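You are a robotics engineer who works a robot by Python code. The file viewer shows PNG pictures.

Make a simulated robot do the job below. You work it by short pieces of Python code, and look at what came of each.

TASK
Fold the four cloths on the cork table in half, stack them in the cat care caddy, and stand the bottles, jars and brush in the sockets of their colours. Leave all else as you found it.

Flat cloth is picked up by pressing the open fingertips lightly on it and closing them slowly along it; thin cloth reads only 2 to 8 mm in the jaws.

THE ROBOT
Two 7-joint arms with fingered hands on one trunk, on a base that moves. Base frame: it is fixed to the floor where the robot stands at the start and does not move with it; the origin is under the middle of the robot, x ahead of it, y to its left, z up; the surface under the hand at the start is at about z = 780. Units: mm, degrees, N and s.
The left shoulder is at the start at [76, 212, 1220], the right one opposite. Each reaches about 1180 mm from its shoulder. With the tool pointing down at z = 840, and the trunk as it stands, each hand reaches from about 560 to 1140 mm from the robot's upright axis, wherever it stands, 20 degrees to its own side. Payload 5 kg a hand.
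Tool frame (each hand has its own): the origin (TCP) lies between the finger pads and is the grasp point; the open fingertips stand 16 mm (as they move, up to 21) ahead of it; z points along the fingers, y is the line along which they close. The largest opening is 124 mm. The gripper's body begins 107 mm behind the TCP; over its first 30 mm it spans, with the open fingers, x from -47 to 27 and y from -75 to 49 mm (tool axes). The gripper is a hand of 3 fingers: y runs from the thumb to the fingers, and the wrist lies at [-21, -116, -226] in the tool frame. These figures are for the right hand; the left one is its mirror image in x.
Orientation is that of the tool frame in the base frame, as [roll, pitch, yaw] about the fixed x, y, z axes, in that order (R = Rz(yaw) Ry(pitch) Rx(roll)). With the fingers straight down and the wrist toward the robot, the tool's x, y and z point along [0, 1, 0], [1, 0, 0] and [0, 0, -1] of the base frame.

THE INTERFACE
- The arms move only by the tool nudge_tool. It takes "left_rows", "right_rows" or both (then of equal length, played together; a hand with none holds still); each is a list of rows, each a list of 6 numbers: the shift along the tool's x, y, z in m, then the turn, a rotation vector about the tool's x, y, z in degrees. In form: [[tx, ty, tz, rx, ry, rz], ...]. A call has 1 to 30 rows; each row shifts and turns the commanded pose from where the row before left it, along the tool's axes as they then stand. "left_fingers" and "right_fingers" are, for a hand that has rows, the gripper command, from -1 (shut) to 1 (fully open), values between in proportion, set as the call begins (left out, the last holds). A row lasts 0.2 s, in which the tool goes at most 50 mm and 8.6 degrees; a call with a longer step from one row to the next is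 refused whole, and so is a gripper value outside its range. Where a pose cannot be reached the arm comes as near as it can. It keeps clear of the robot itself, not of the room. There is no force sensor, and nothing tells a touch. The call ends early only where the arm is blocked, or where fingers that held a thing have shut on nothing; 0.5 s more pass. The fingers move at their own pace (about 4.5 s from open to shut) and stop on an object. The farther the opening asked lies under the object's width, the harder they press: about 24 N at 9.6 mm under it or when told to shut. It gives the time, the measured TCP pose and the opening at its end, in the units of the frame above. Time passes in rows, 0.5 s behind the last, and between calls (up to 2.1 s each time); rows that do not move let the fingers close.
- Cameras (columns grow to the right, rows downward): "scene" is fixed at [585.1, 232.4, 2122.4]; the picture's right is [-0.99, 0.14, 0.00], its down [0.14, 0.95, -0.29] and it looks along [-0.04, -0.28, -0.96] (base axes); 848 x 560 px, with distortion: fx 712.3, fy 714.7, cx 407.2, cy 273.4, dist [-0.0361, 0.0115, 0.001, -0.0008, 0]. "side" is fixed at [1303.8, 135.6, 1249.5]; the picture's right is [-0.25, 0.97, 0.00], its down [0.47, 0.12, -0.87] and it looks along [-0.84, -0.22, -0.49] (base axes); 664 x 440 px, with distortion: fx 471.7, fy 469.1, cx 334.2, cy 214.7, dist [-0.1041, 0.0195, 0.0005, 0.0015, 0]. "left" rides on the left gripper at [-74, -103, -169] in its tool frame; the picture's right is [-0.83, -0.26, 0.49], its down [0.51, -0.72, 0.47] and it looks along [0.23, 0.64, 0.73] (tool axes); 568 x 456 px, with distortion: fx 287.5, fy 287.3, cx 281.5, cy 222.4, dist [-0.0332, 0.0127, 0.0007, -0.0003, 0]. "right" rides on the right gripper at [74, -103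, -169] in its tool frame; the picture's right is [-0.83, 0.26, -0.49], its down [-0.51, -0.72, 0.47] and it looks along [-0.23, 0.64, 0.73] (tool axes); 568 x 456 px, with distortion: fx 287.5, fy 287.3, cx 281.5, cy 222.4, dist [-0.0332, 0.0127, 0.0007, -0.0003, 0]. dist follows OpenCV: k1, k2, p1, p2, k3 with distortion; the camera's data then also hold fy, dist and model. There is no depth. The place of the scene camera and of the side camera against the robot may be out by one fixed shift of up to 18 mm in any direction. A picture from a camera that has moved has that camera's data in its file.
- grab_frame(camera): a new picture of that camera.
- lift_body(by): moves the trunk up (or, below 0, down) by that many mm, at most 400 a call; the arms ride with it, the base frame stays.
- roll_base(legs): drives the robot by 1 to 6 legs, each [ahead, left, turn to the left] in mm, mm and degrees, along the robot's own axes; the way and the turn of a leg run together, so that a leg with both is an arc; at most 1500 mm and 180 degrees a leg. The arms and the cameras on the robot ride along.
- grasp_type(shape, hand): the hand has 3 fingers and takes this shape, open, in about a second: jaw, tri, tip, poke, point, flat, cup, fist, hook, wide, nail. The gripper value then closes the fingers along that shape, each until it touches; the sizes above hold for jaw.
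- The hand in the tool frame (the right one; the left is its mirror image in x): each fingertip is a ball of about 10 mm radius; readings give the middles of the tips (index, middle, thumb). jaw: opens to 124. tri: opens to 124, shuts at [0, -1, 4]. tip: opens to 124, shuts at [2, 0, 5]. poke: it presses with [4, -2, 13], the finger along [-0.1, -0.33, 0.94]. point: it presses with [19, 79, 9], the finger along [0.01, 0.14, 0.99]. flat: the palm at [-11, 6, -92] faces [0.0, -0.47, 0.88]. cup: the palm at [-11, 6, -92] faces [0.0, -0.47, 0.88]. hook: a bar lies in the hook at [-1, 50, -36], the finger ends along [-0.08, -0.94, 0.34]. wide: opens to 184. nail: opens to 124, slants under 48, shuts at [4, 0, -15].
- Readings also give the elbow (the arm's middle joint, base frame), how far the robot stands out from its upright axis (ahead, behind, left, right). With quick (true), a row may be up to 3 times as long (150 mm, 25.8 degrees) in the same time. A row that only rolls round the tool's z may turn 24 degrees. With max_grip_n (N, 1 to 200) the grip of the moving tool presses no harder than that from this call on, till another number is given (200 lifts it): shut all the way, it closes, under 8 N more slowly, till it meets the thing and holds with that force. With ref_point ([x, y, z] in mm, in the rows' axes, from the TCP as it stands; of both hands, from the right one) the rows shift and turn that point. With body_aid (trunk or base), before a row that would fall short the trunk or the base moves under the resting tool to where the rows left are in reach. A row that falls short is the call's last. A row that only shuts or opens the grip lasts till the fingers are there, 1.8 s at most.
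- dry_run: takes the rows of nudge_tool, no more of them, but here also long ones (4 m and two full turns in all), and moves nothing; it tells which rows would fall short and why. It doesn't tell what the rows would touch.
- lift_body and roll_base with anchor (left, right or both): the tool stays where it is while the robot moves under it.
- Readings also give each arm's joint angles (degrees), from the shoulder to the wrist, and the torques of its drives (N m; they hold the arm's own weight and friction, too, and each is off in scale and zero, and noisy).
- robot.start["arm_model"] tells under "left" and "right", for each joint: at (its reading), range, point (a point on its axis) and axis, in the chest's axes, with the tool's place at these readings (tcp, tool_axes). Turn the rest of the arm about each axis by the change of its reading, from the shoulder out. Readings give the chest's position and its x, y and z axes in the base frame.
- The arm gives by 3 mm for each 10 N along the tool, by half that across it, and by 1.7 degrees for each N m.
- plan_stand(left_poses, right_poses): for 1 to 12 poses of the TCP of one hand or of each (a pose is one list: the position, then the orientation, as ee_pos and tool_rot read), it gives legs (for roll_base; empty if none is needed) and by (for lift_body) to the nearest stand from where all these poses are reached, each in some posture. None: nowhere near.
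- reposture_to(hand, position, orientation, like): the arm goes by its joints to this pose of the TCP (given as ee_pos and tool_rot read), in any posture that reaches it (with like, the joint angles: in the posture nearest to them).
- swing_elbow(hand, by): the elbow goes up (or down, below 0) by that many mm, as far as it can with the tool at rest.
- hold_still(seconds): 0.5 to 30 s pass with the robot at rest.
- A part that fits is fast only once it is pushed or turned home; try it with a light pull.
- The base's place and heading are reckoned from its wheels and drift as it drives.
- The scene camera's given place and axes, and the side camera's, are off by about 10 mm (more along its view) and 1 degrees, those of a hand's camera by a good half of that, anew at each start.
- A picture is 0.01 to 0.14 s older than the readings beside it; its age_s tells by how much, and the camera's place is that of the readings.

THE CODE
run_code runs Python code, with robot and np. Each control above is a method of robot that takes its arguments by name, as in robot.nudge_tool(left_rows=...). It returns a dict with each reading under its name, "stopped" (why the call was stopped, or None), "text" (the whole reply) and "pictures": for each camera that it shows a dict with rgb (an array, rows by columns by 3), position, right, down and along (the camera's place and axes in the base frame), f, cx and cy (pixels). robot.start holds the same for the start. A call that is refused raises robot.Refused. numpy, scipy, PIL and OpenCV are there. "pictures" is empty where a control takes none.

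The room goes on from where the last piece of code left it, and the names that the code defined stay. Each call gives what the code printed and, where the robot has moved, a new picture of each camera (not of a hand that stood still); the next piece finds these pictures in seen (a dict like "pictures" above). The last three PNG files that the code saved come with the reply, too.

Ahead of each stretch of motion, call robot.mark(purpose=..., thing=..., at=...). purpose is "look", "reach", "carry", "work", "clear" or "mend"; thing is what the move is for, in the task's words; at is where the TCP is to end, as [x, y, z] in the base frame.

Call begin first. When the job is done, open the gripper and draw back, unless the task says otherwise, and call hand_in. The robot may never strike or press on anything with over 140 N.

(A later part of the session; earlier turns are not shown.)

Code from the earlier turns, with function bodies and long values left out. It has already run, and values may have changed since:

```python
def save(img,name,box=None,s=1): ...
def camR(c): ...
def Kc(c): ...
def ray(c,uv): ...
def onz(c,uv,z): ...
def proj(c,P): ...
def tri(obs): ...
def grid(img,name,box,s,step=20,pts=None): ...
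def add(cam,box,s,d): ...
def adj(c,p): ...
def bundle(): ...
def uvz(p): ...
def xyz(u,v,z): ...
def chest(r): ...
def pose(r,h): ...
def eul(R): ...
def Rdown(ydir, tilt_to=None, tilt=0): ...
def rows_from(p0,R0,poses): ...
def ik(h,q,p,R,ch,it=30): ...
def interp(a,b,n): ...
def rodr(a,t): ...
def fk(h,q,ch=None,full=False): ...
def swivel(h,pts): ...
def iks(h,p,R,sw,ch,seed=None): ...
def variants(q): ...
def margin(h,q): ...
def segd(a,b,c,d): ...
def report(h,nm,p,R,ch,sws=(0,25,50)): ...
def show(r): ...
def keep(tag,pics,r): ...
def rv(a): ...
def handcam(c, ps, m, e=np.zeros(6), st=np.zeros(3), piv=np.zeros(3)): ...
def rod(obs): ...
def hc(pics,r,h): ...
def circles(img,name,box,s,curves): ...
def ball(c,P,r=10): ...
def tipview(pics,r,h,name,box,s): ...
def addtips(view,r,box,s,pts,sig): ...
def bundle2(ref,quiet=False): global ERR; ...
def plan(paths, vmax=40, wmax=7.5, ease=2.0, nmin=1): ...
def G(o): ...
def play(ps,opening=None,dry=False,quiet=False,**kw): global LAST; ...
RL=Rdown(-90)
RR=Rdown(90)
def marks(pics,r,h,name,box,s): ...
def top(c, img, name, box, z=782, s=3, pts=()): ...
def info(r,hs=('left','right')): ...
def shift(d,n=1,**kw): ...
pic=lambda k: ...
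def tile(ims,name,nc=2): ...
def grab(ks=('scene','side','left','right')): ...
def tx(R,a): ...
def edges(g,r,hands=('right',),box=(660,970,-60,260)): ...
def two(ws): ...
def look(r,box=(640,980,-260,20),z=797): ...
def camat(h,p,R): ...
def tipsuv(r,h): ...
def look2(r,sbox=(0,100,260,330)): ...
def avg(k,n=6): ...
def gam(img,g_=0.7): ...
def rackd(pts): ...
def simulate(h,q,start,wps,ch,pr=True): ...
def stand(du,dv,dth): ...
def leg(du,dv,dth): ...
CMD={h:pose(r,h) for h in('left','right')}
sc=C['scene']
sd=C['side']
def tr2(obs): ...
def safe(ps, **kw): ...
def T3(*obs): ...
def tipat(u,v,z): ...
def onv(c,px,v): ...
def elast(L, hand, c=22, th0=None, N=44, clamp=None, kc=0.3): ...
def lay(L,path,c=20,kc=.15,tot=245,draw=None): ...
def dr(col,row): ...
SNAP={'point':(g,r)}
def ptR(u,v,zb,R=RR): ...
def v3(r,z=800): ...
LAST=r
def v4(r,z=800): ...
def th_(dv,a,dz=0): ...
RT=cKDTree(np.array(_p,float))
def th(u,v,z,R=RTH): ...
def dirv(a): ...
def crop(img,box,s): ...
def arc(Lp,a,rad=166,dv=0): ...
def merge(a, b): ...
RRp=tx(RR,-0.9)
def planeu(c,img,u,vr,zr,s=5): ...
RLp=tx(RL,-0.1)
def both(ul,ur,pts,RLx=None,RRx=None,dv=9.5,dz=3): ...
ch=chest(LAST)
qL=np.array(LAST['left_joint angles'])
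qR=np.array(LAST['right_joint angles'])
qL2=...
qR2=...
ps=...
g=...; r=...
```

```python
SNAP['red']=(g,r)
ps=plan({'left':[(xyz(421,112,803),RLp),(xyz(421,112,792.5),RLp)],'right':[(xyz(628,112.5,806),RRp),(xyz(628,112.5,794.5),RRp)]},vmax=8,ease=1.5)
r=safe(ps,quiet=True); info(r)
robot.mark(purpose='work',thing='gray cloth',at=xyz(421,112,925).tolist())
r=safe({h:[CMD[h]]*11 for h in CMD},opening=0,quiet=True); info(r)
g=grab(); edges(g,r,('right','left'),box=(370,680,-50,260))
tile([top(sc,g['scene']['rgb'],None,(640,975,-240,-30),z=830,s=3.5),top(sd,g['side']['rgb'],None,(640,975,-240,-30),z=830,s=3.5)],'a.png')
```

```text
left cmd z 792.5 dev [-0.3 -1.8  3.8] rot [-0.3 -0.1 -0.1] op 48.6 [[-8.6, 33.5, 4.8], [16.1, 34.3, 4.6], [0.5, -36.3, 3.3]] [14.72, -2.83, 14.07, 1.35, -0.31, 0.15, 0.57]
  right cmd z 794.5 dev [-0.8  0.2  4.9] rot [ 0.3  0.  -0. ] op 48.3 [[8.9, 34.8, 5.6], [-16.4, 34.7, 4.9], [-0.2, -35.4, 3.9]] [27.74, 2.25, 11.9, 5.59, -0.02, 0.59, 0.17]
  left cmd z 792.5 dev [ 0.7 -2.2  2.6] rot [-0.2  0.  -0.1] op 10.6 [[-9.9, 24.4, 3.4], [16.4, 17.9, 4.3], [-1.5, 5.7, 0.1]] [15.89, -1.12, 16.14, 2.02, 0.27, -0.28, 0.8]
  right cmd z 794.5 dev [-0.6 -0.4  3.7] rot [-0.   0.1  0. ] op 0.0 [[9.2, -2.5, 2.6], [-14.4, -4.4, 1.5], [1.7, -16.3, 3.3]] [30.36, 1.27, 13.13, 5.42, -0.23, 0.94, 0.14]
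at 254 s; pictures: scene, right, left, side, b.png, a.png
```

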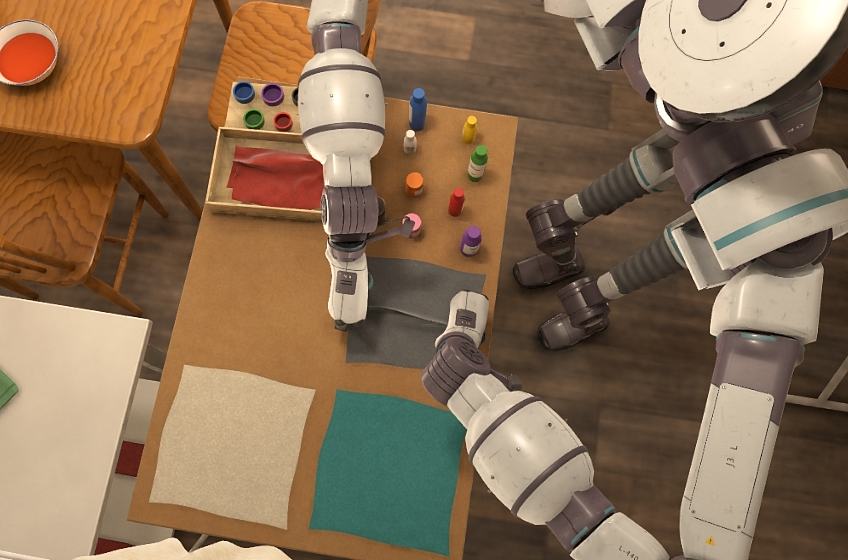

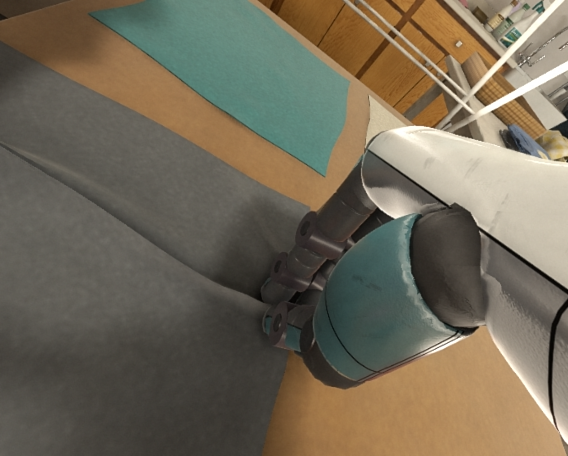

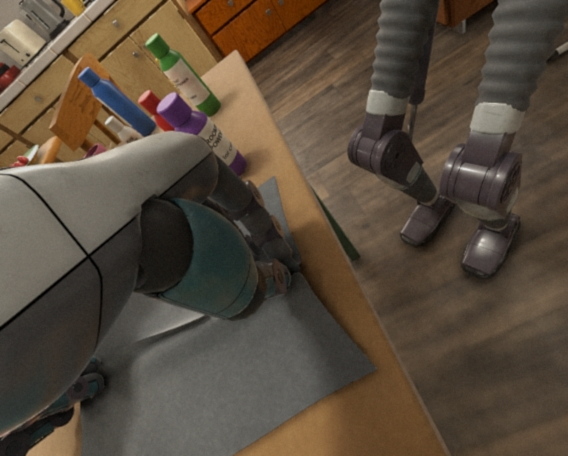

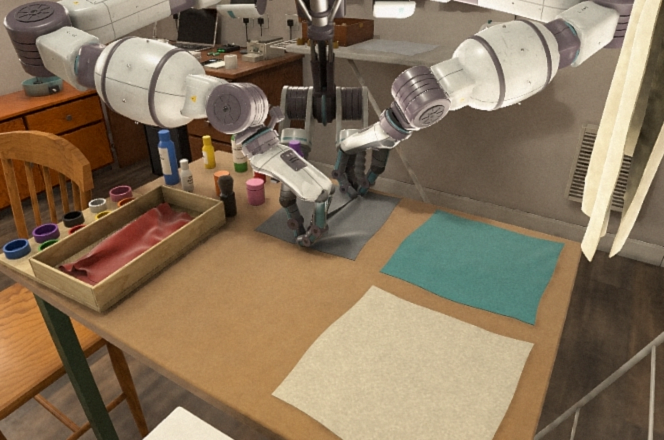

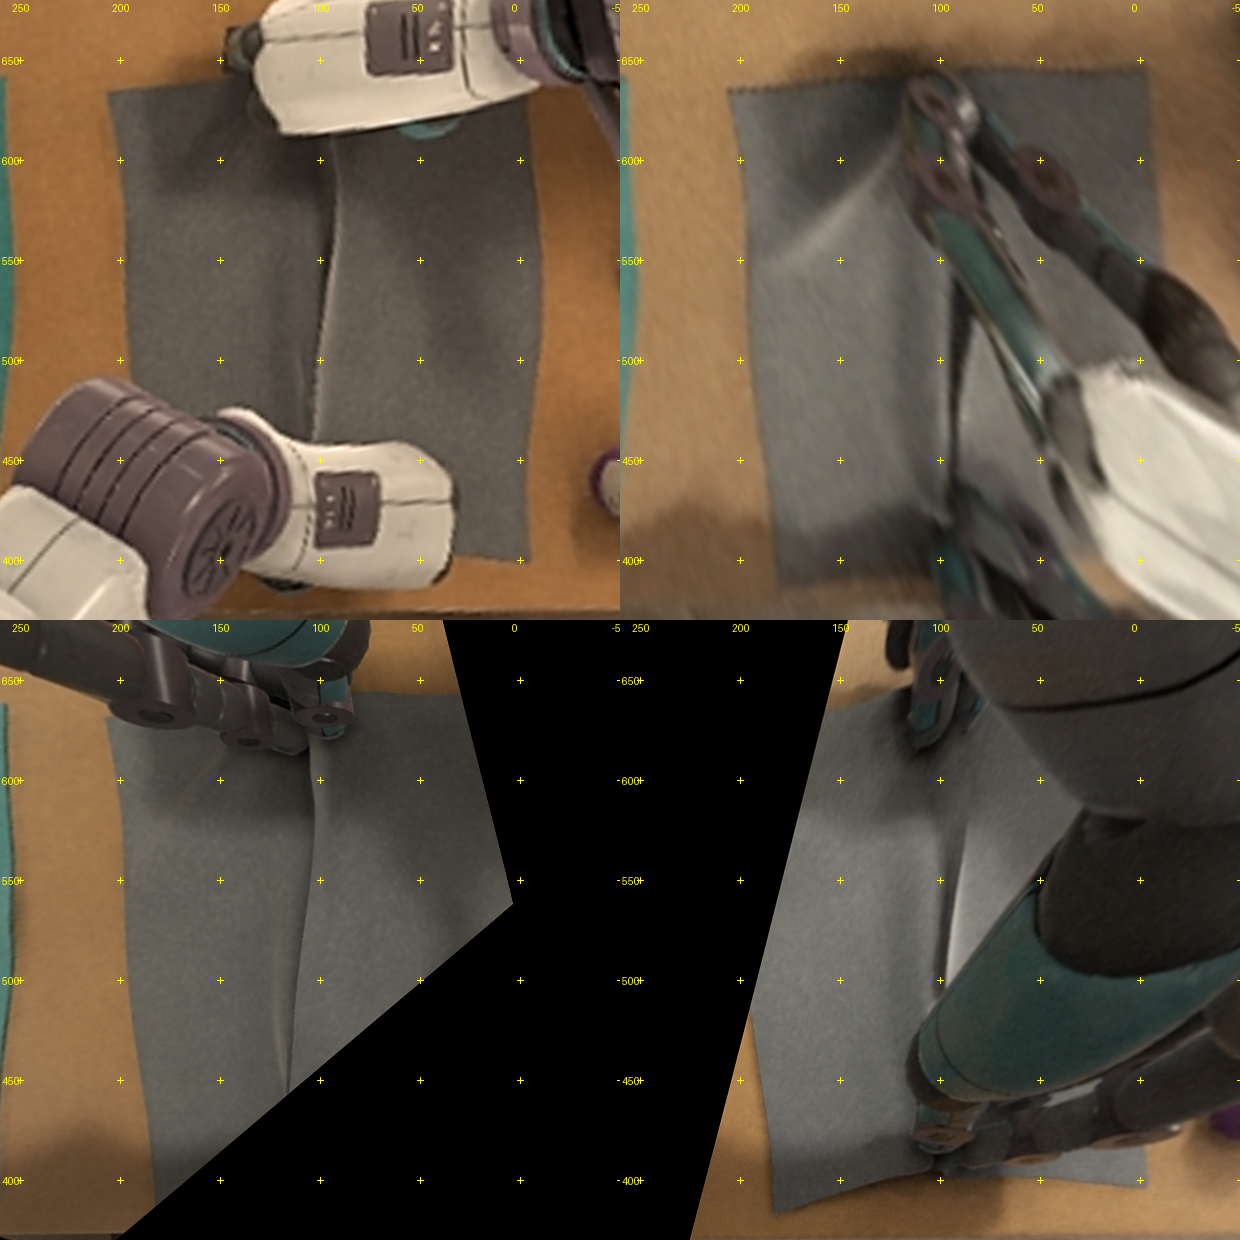

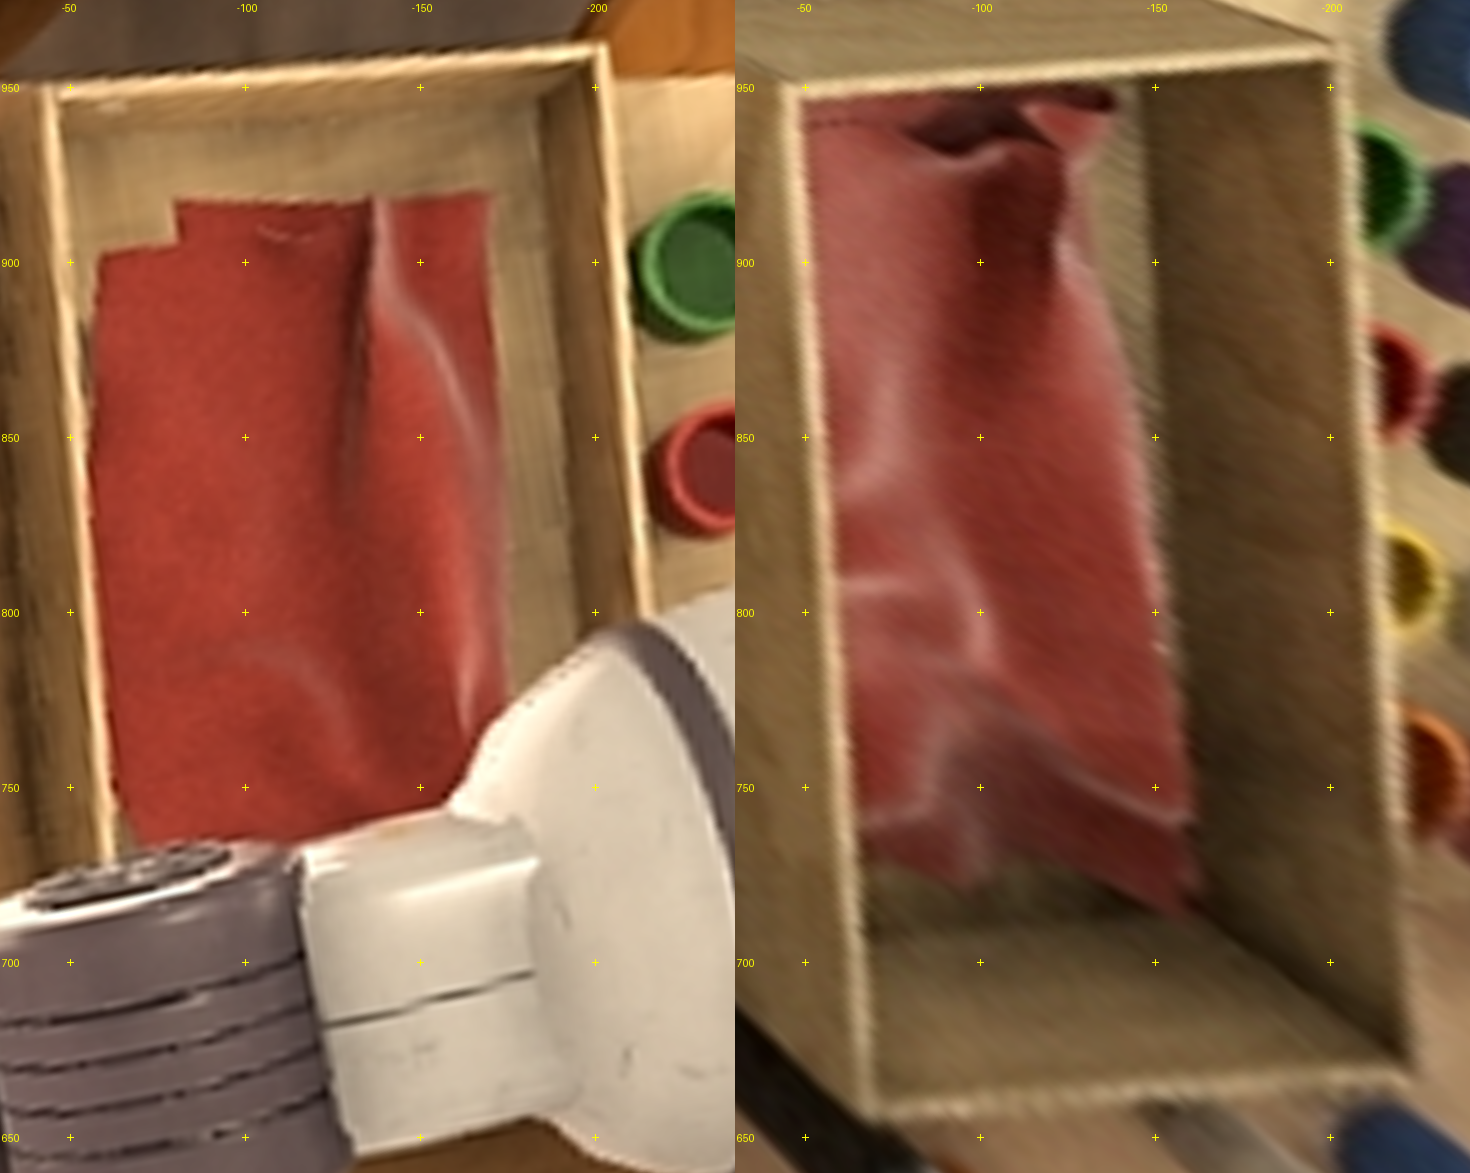

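```python
robot.mark(purpose='carry',thing='gray cloth',at=xyz(706,-160,830).tolist())
ps=plan({'left':[(xyz(421,112,830),RLp),(xyz(425,112,905),RL),(xyz(520,105,935),RL),(xyz(680,55,925),RL),(xyz(706,5,908),RL)],
 'right':[(xyz(628,112.5,833),RRp),(xyz(632,113,908),RR),(xyz(727,110,938),RR),(xyz(886,66,928),RR),(xyz(912,18,911),RR)]},vmax=30)
if play(ps,dry=True):
    r=safe(ps,quiet=True); info(r)
    g=grab(); tile([crop(g['right']['rgb'],(0,60,400,456),2.2),crop(gam(g['left']['rgb']),(60,130,460,456),2.4)],'a.png'); save(g['side']['rgb'],'b.png',(50,140,290,360),6)
```

```text
dry 17 every row is in reach
  left cmd z 908.0 dev [0.1 0.1 0.1] rot [-0.  -0.1 -0.1] op 10.6 [[-9.9, 24.4, 3.4], [16.4, 17.9, 4.3], [-1.5, 5.7, 0.1]] [27.26, -5.49, 23.65, -0.84, 0.9, 0.33, 0.75]
  right cmd z 911.0 dev [-0.1  0.2  0. ] rot [-0.  -0.2 -0.1] op 0.0 [[9.2, -2.5, 2.6], [-15.2, -4.5, 2.7], [0.9, -17.2, 2.1]] [38.6, 2.33, 16.83, 3.67, 0.52, 0.86, 0.22]
at 259 s; pictures: scene, right, left, side, a.png, b.png
```

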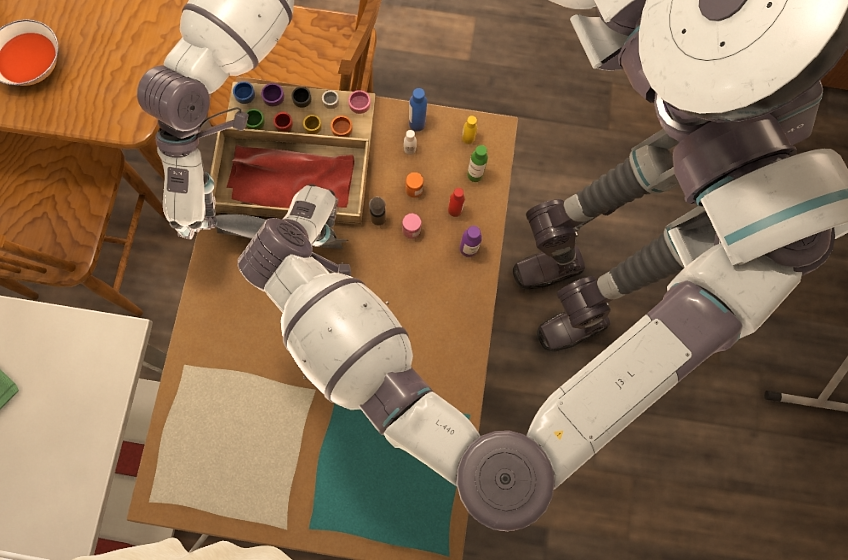

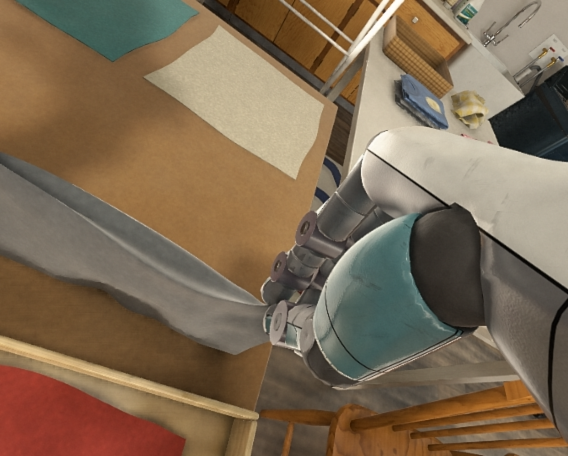

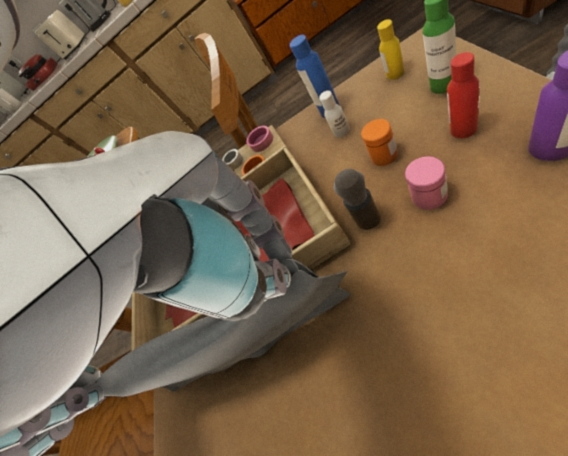

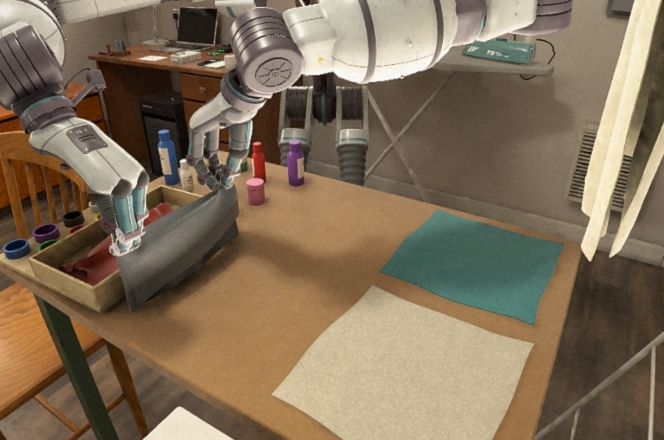

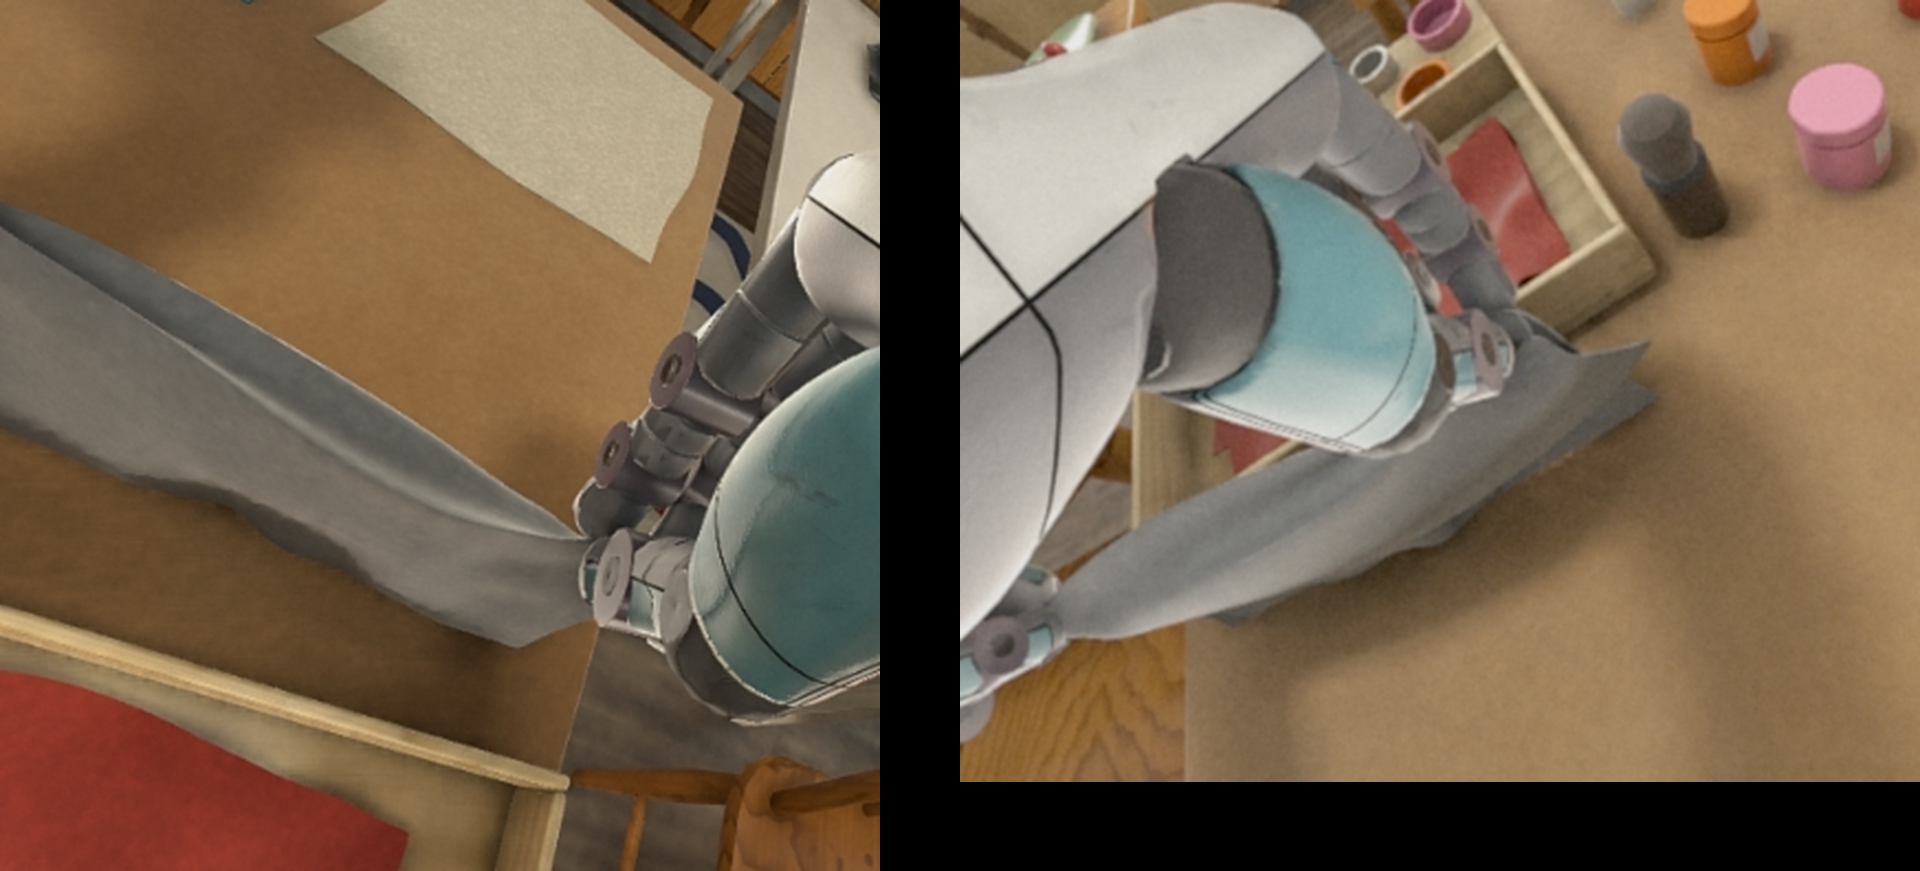

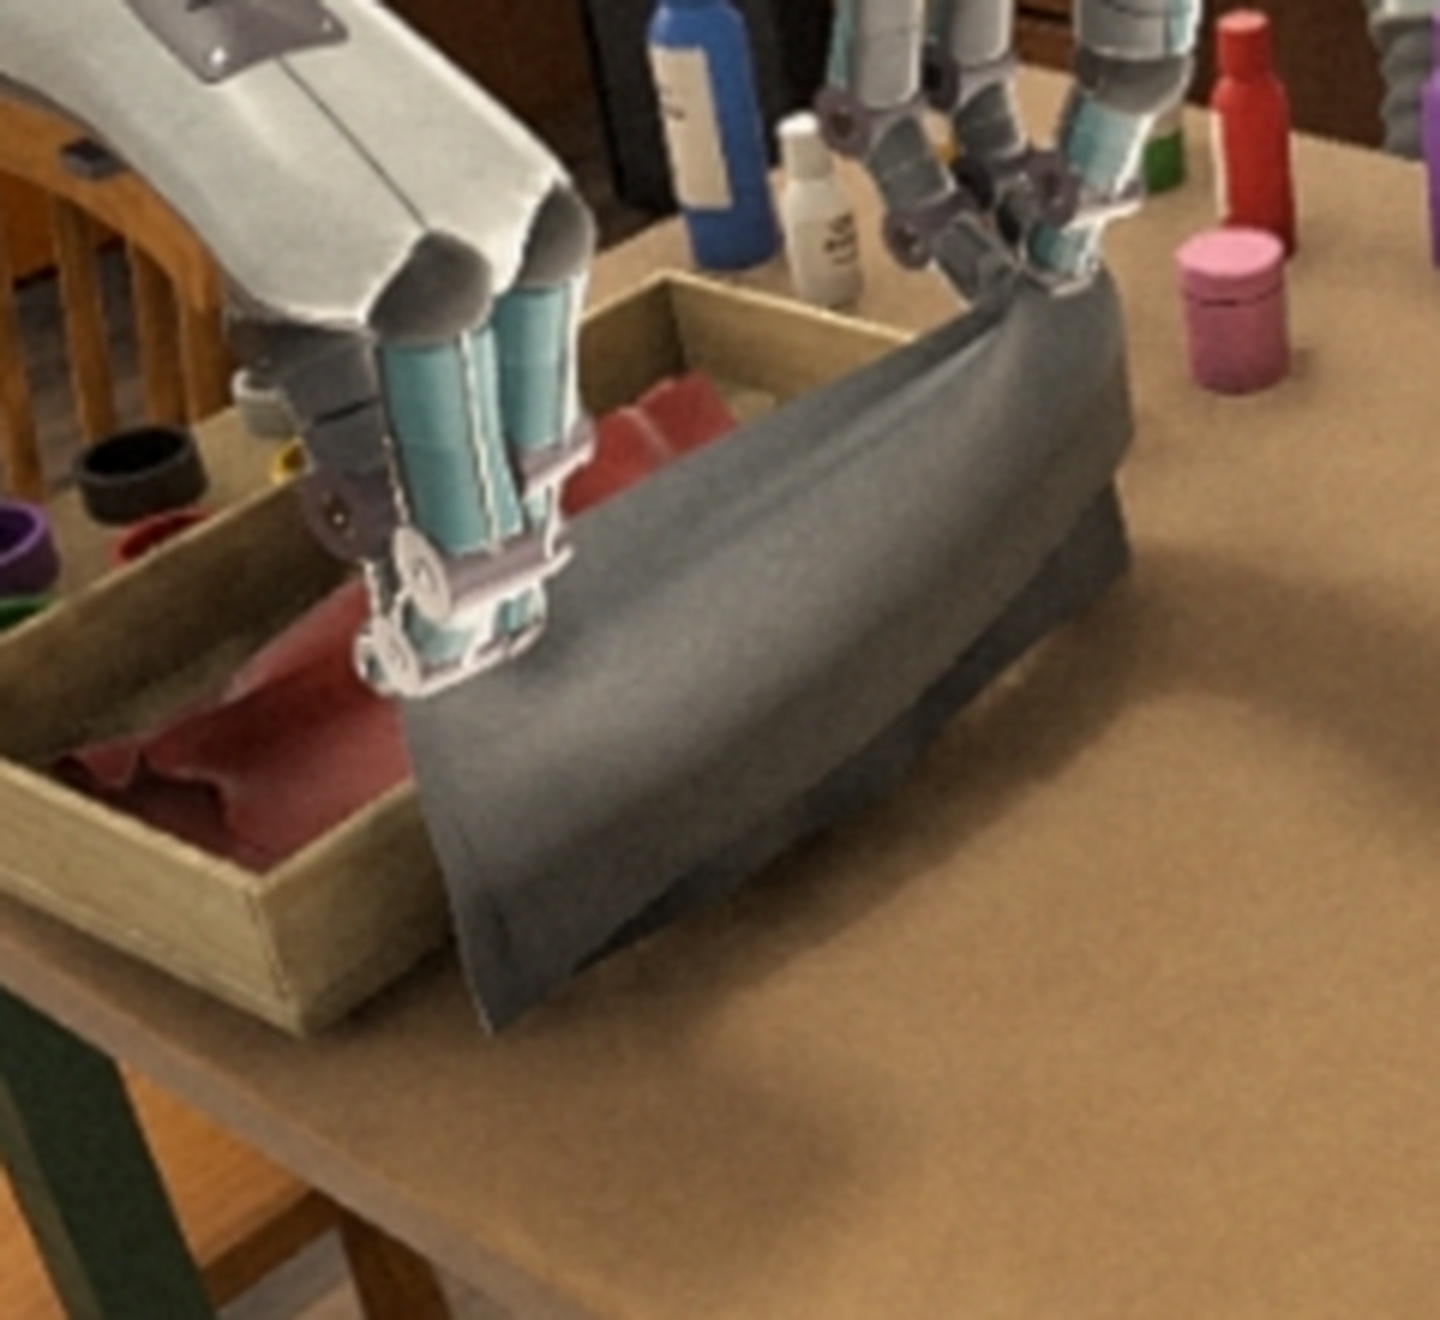

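```python
g={k:avg(k,5) for k in ('scene','side','left','right')}
cr=hc(g,r,'right'); cl=hc(g,r,'left')
tile([crop(gam(g['left']['rgb']),(250,230,380,330),7),crop(g['side']['rgb'],(180,160,270,260),8)],'a.png')
print(T3((sd,(238.3,213)),(cl,(346.3,272.5))),T3((sd,(238,234.6)),(cl,(350.4,295.4))))
print(T3((sd,(131.5,312)),(cl,(172,389.5))), T3((sd,(131.5,312)),(cr,(236,353.5))))
```

```text
(array([668.4, -15.9, 825.2]), [0.2, 0.2]) (array([680.3, -10.5, 786.7]), [0.5, 0.5])
(array([926.2,  -3. , 787.4]), [0.8, 0.8]) (array([929.9,   2. , 791.6]), [1.4, 1.4])
at 259 s; pictures: a.png
```

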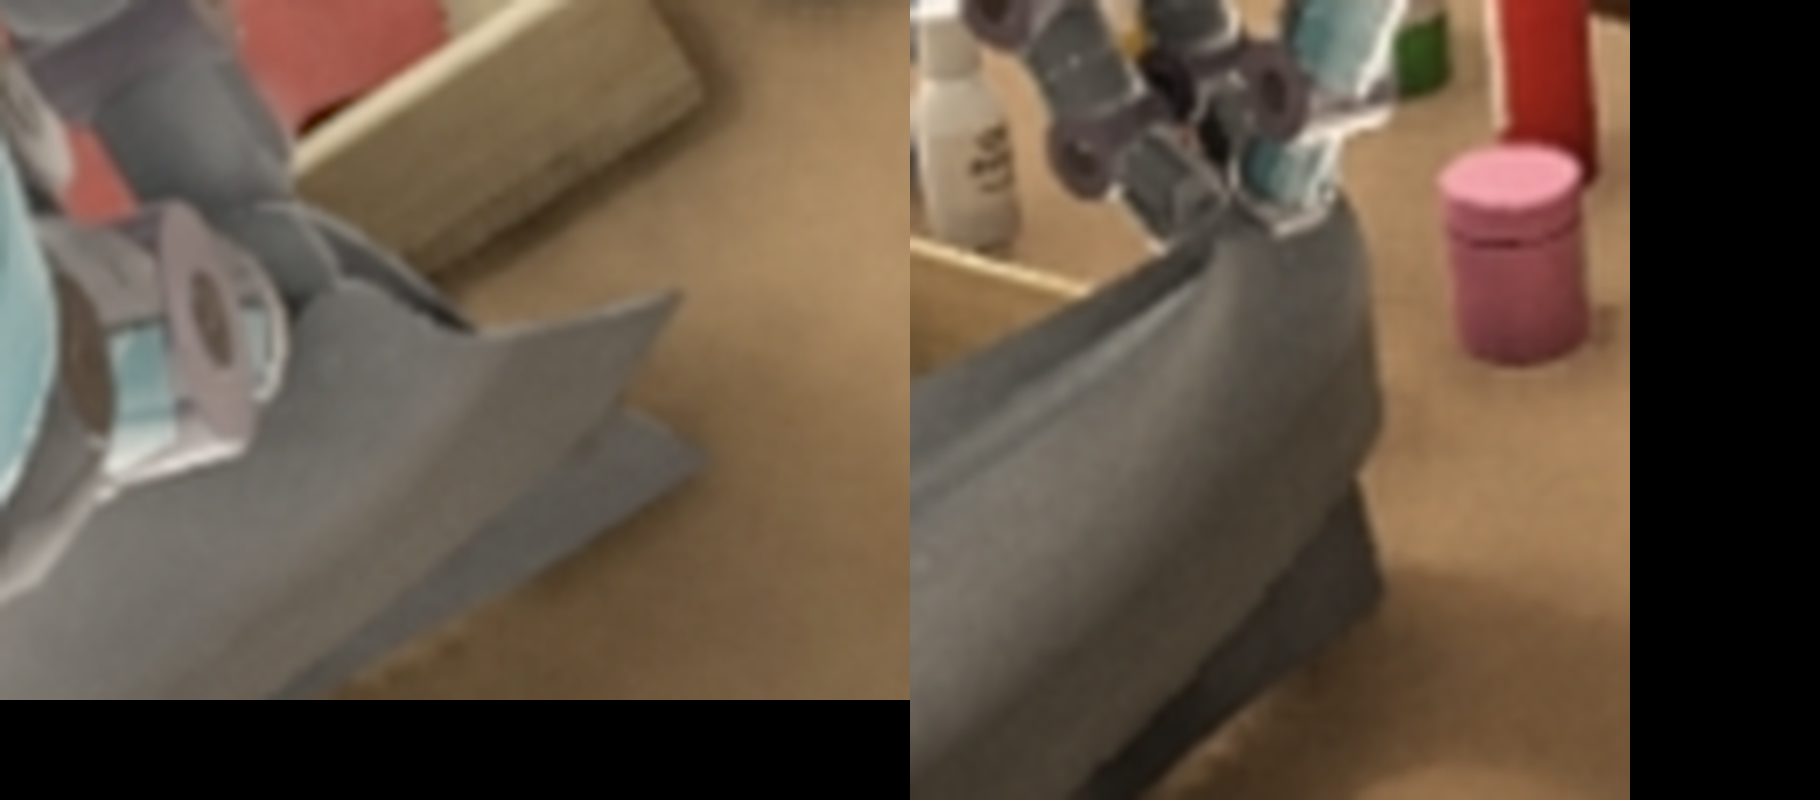

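```python
robot.mark(purpose='carry',thing='gray cloth',at=xyz(712,-160,833).tolist())
ps=plan({'left':[(xyz(712,v,z),RL) for v,z in [(-50,888),(-92,864),(-128,847),(-160,834)]],
         'right':[(xyz(917,v,z),RR) for v,z in [(-37,888),(-79,862),(-115,845),(-148,834)]]},vmax=20,ease=2)
r=safe(ps,quiet=True); info(r); g=v4(r,z=808)
```

```text
left cmd z 834.0 dev [-0.2 -0.6  0. ] rot [-0.  -0.1 -0.1] op 10.6 [[-9.9, 24.4, 3.4], [16.4, 17.9, 4.3], [-1.1, 6.4, 0.6]] [27.31, -7.34, 23.03, -0.05, 0.72, 0.62, 0.68]
  right cmd z 834.0 dev [-0.1  0.2 -0.1] rot [ 0.   0.2 -0. ] op 0.0 [[9.2, -2.5, 2.6], [-15.1, -2.9, 1.4], [0.9, -17.2, 2.1]] [31.34, 7.6, 16.91, 3.54, 0.74, 0.55, 0.23]
at 262 s; pictures: scene, right, left, side, c.png, a.png, b.png
```

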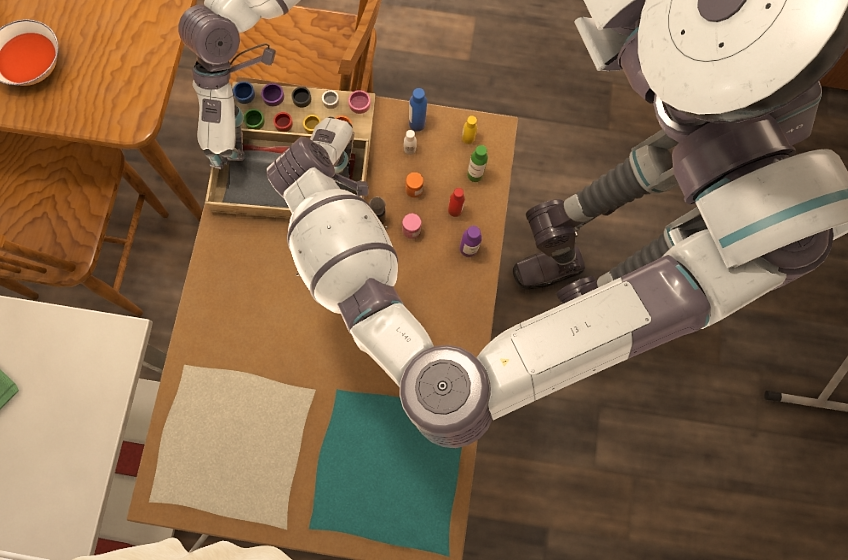

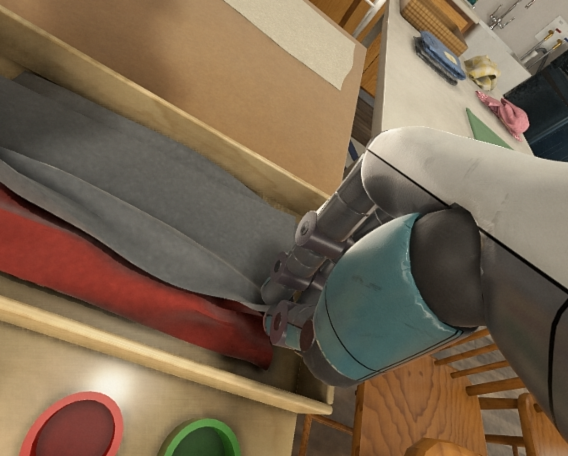

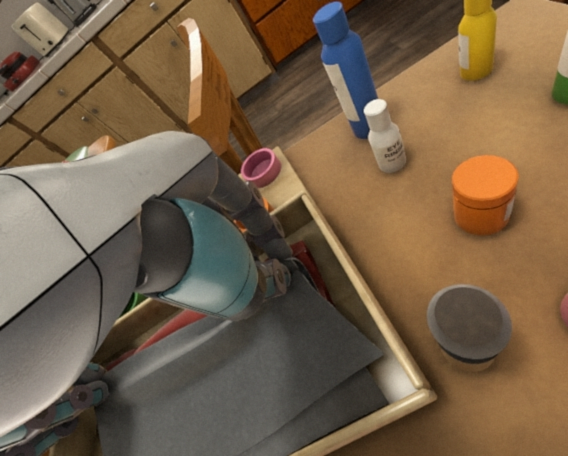

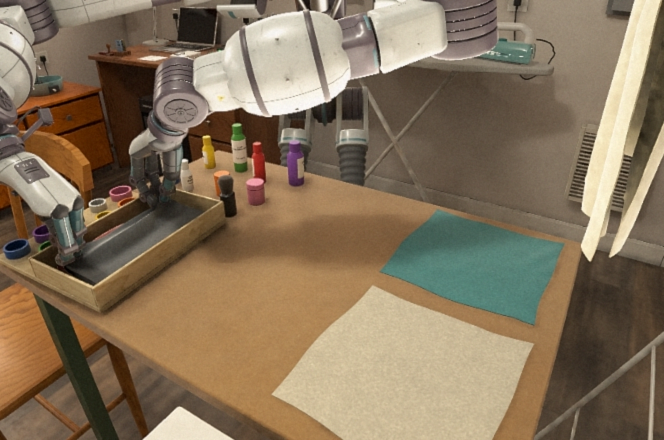

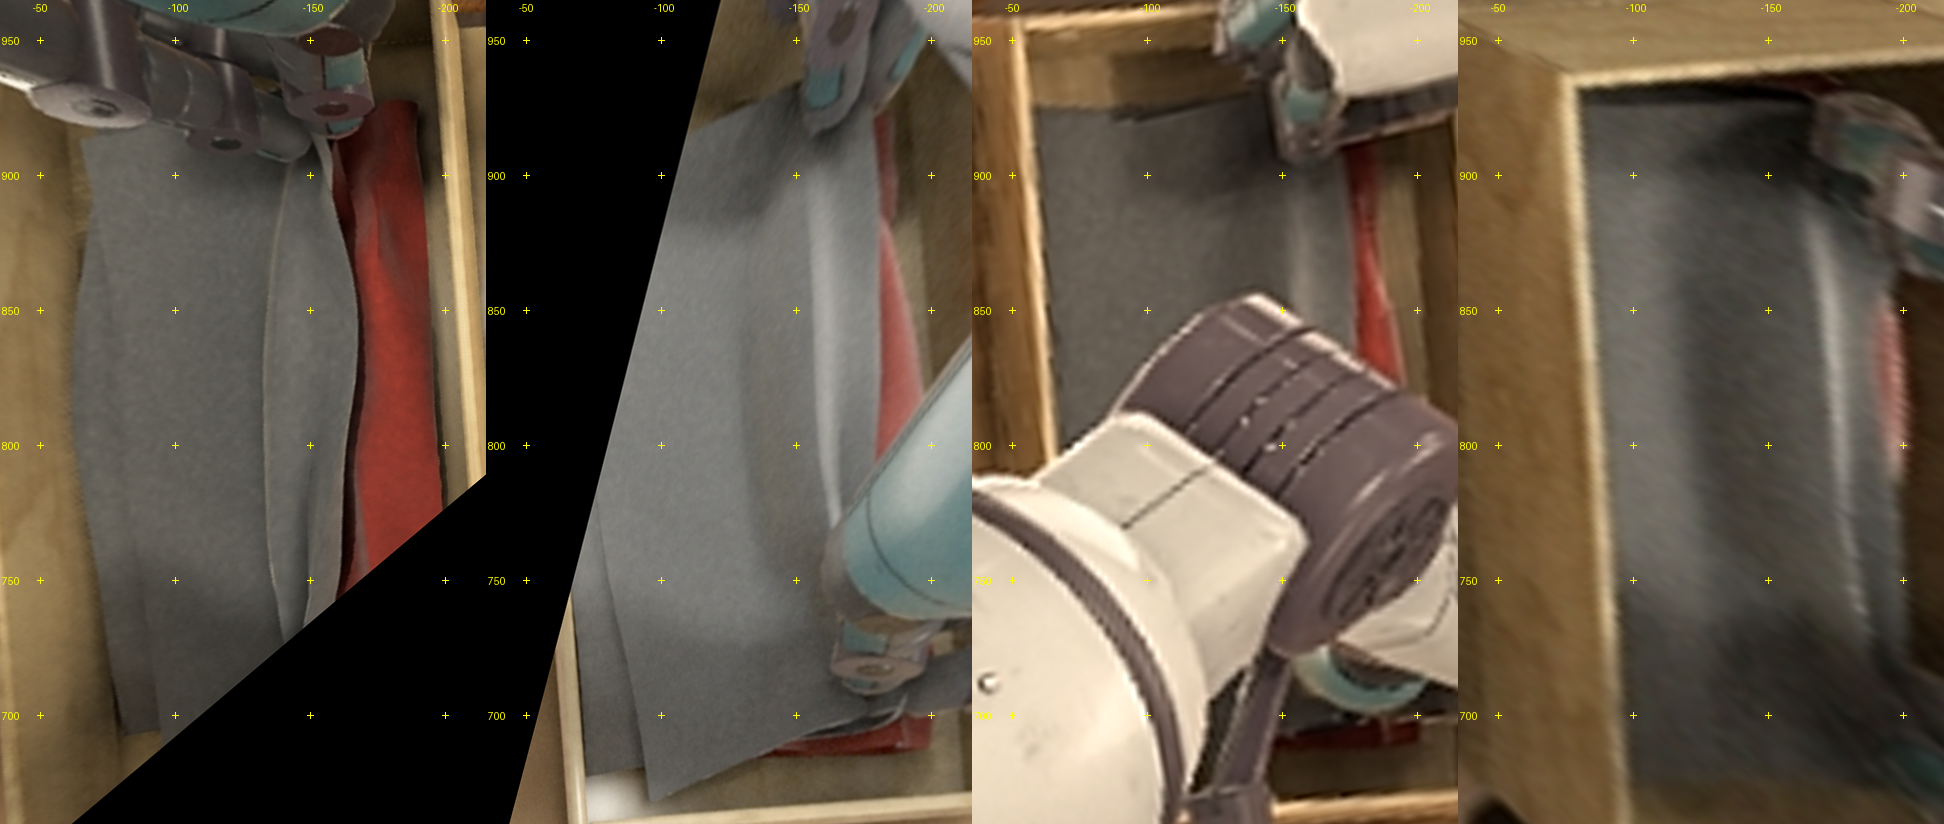

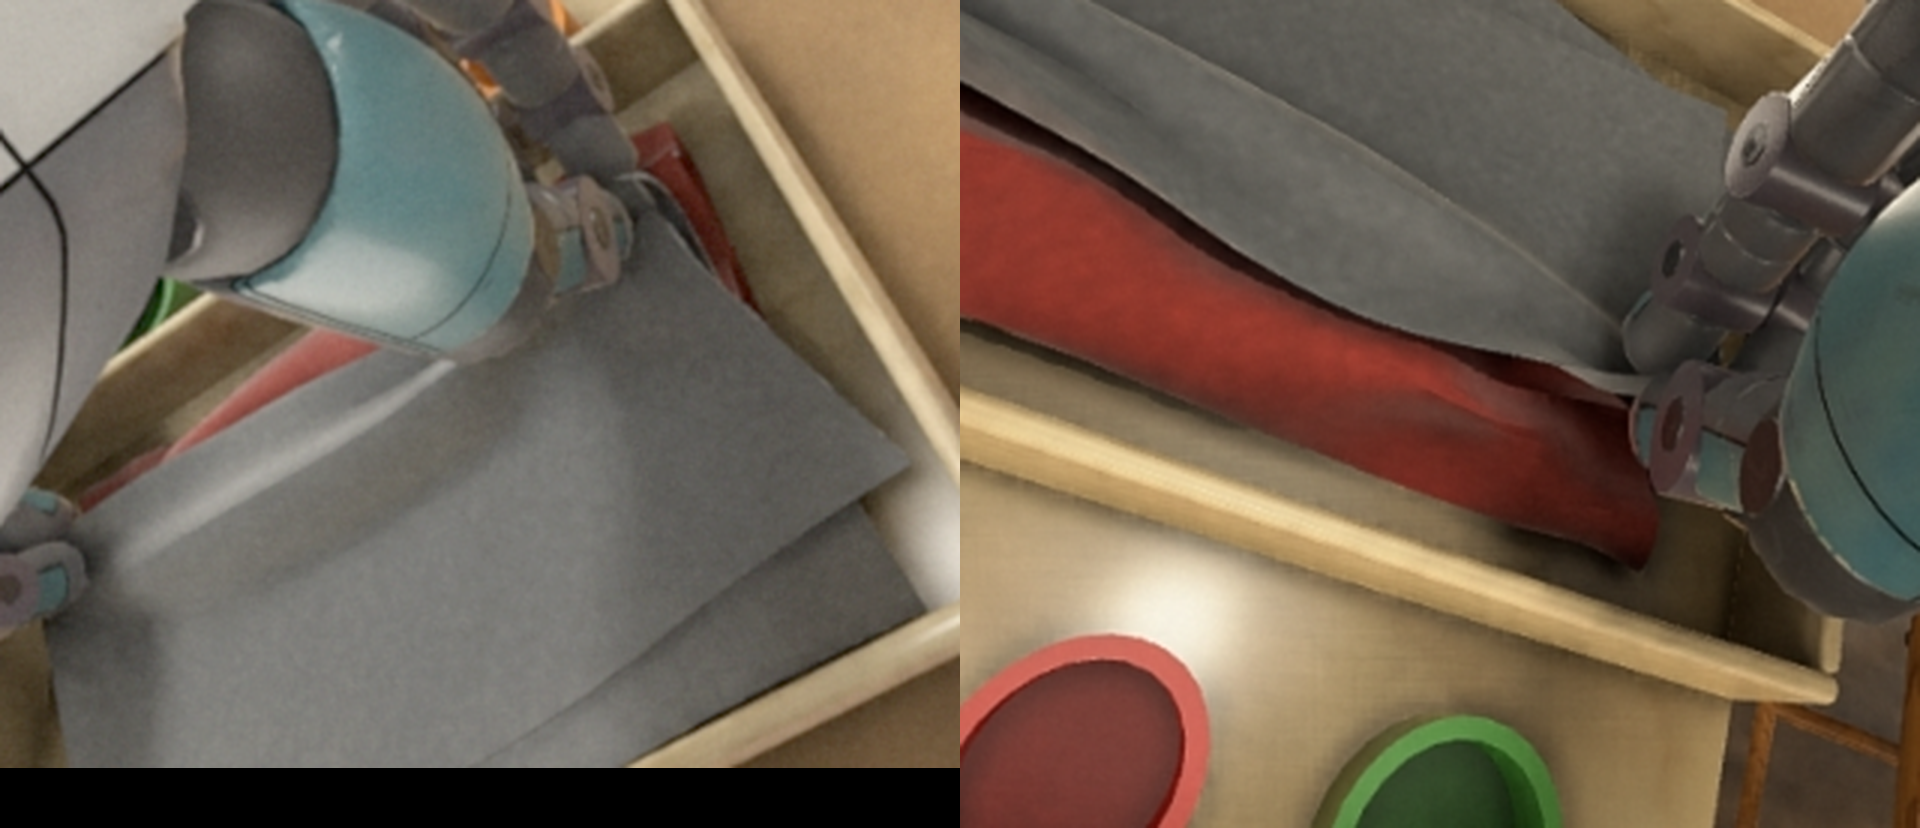

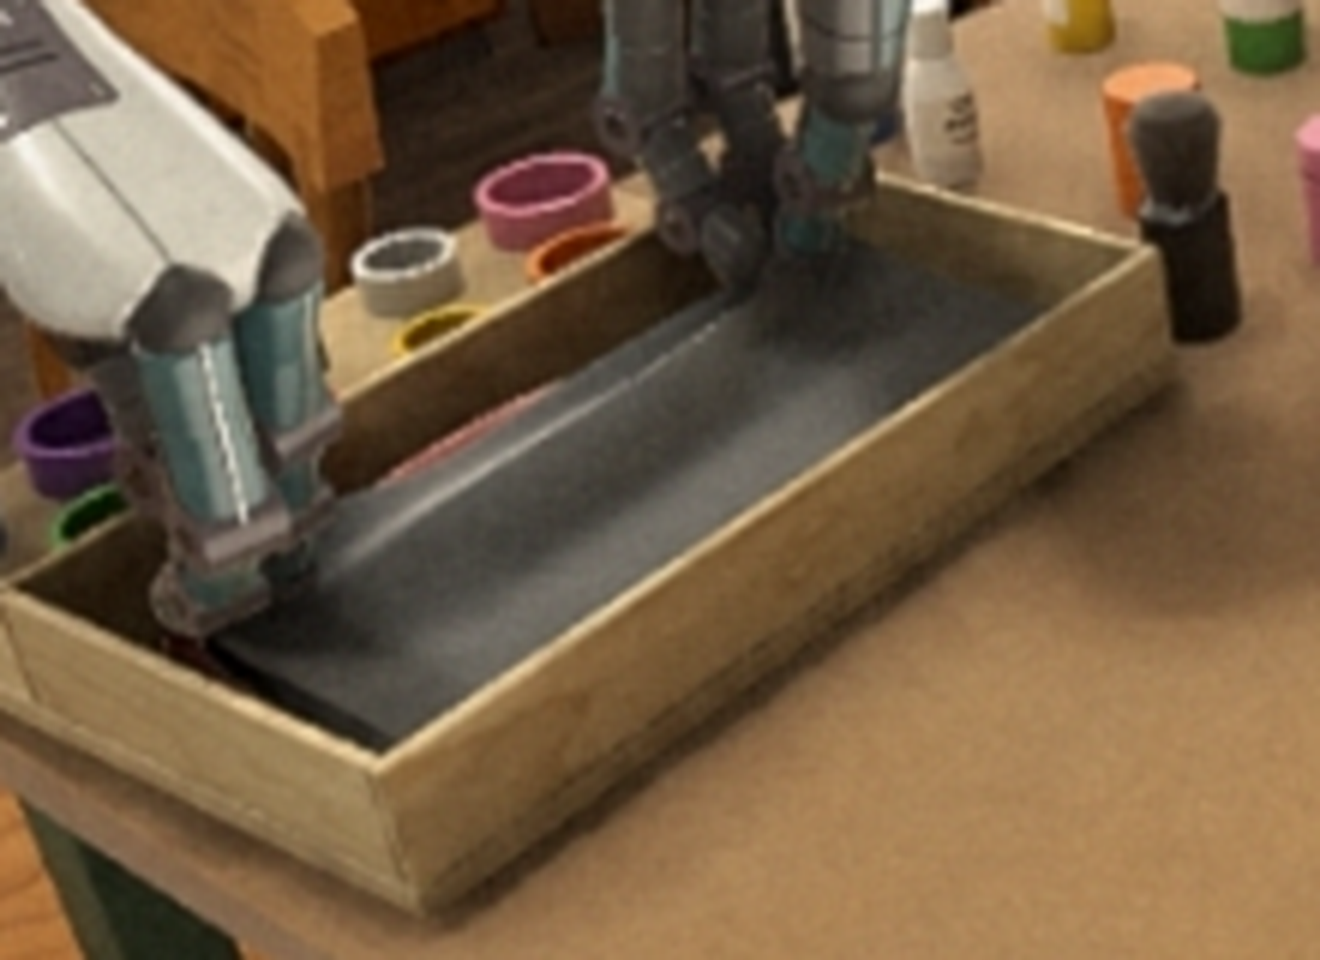

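```python
RLp=tx(RL,-0.35); RRp=tx(RR,-0.6)
Lw=[(xyz(712,-161,862),RL),(xyz(700,-90,900),RL),(xyz(590,120,900),RL),(xyz(450,330,850),RL),(xyz(421,385,813),RLp)]
Rw=[(xyz(917,-150,862),RR),(xyz(905,-80,900),RR),(xyz(795,125,900),RR),(xyz(657,335,852),RR),(xyz(628,391.5,816),RRp)]
ch=chest(LAST)
simulate('left',np.array(LAST['left_joint angles']),CMD['left'],[(str(i),w) for i,w in enumerate(Lw+[(xyz(421,385,792),RL),(xyz(430,345,915),RL),(xyz(540,200,935),RL),(xyz(706,5,908),RL)])],ch)
simulate('right',np.array(LAST['right_joint angles']),CMD['right'],[(str(i),w) for i,w in enumerate(Rw+[(xyz(628,391,794),RR),(xyz(637,351,915),RR),(xyz(747,210,935),RR),(xyz(912,18,908),RR)])],ch)
RP=RT.data; near=RP[(RP[:,0]<450)&(RP[:,2]>950)&(RP[:,2]<1250)]; print(near[::max(1,len(near)//15)].round(0))
```

```text
left 0 [ 114.   10. -101.   93.  112.  -50.  -48.] err 0.0 elbow [ 455.  287. 1179.] rack 268
left 1 [116.  18. -99.  96. 115. -54. -51.] err 0.0 elbow [ 416.  338. 1199.] rack 214
left 2 [116.  44. -99. 108. 119. -62. -66.] err 0.0 elbow [ 237.  461. 1200.] rack 152
left 3 [ 112.   67. -100.  106.  121.  -72.  -90.] err 0.0 elbow [  46.  494. 1191.] rack 136
left 4 [ 109.   70. -101.  100.  122.  -73.  -99.] err 0.0 elbow [  24.  493. 1183.] rack 109
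left 5 [ 108.   69. -101.  100.  122.  -72. -100.] err 0.0 elbow [  29.  492. 1176.] rack 110
left 6 [117.  71. -98. 108. 124. -78. -88.] err 0.0 elbow [  15.  493. 1210.] rack 111
left 7 [118.  54. -97. 110. 122. -68. -71.] err 0.0 elbow [ 156.  486. 1214.] rack 116
left 8 [116.  25. -97.  94. 119. -60. -60.] err 0.0 elbow [ 373.  379. 1199.] rack 150
right 0 [105.  64. -87.  91. 109. -51. -45.] err 0.0 elbow [ 667. -607. 1165.] rack 780
right 1 [109.  58. -88.  92. 105. -52. -36.] err 0.0 elbow [ 690. -568. 1175.] rack 711
right 2 [112.  41. -93.  96.  89. -47.  -8.] err 0.0 elbow [ 735. -423. 1176.] rack 503
right 3 [110.  15. -96.  85.  74. -45.  13.] err 0.0 elbow [ 715. -217. 1149.] rack 293
right 4 [107.   8. -97.  78.  72. -43.  14.] err 0.0 elbow [ 689. -160. 1125.] rack 239
right 5 [106.   7. -98.  76.  72. -42.  14.] err 0.0 elbow [ 684. -156. 1114.] rack 237
right 6 [114.  14. -94.  87.  76. -49.  16.] err 0.0 elbow [ 715. -202. 1182.] rack 240
right 7 [115.  31. -92.  94.  86. -49.   1.] err 0.0 elbow [ 741. -347. 1191.] rack 289
right 8 [110.  48. -87.  85. 102. -53. -31.] err 0.0 elbow [ 721. -485. 1169.] rack 434
[[ 385.  652.  955.]
 [ 385.  620. 1045.]
 [ 385.  588. 1135.]
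 [ 385.  556. 1225.]
 [ 400.  631. 1015.]
 [ 400.  599. 1105.]
 [ 400.  567. 1195.]
 [ 415.  642.  985.]
 [ 415.  610. 1075.]
 [ 415.  578. 1165.]
 [ 430.  652.  955.]
 [ 430.  620. 1045.]
 [ 430.  588. 1135.]
 [ 430.  556. 1225.]
 [ 445.  631. 1015.]
 [ 445.  599. 1105.]
 [ 445.  567. 1195.]]
at 262 s; pictures: none, as the robot has not moved
```

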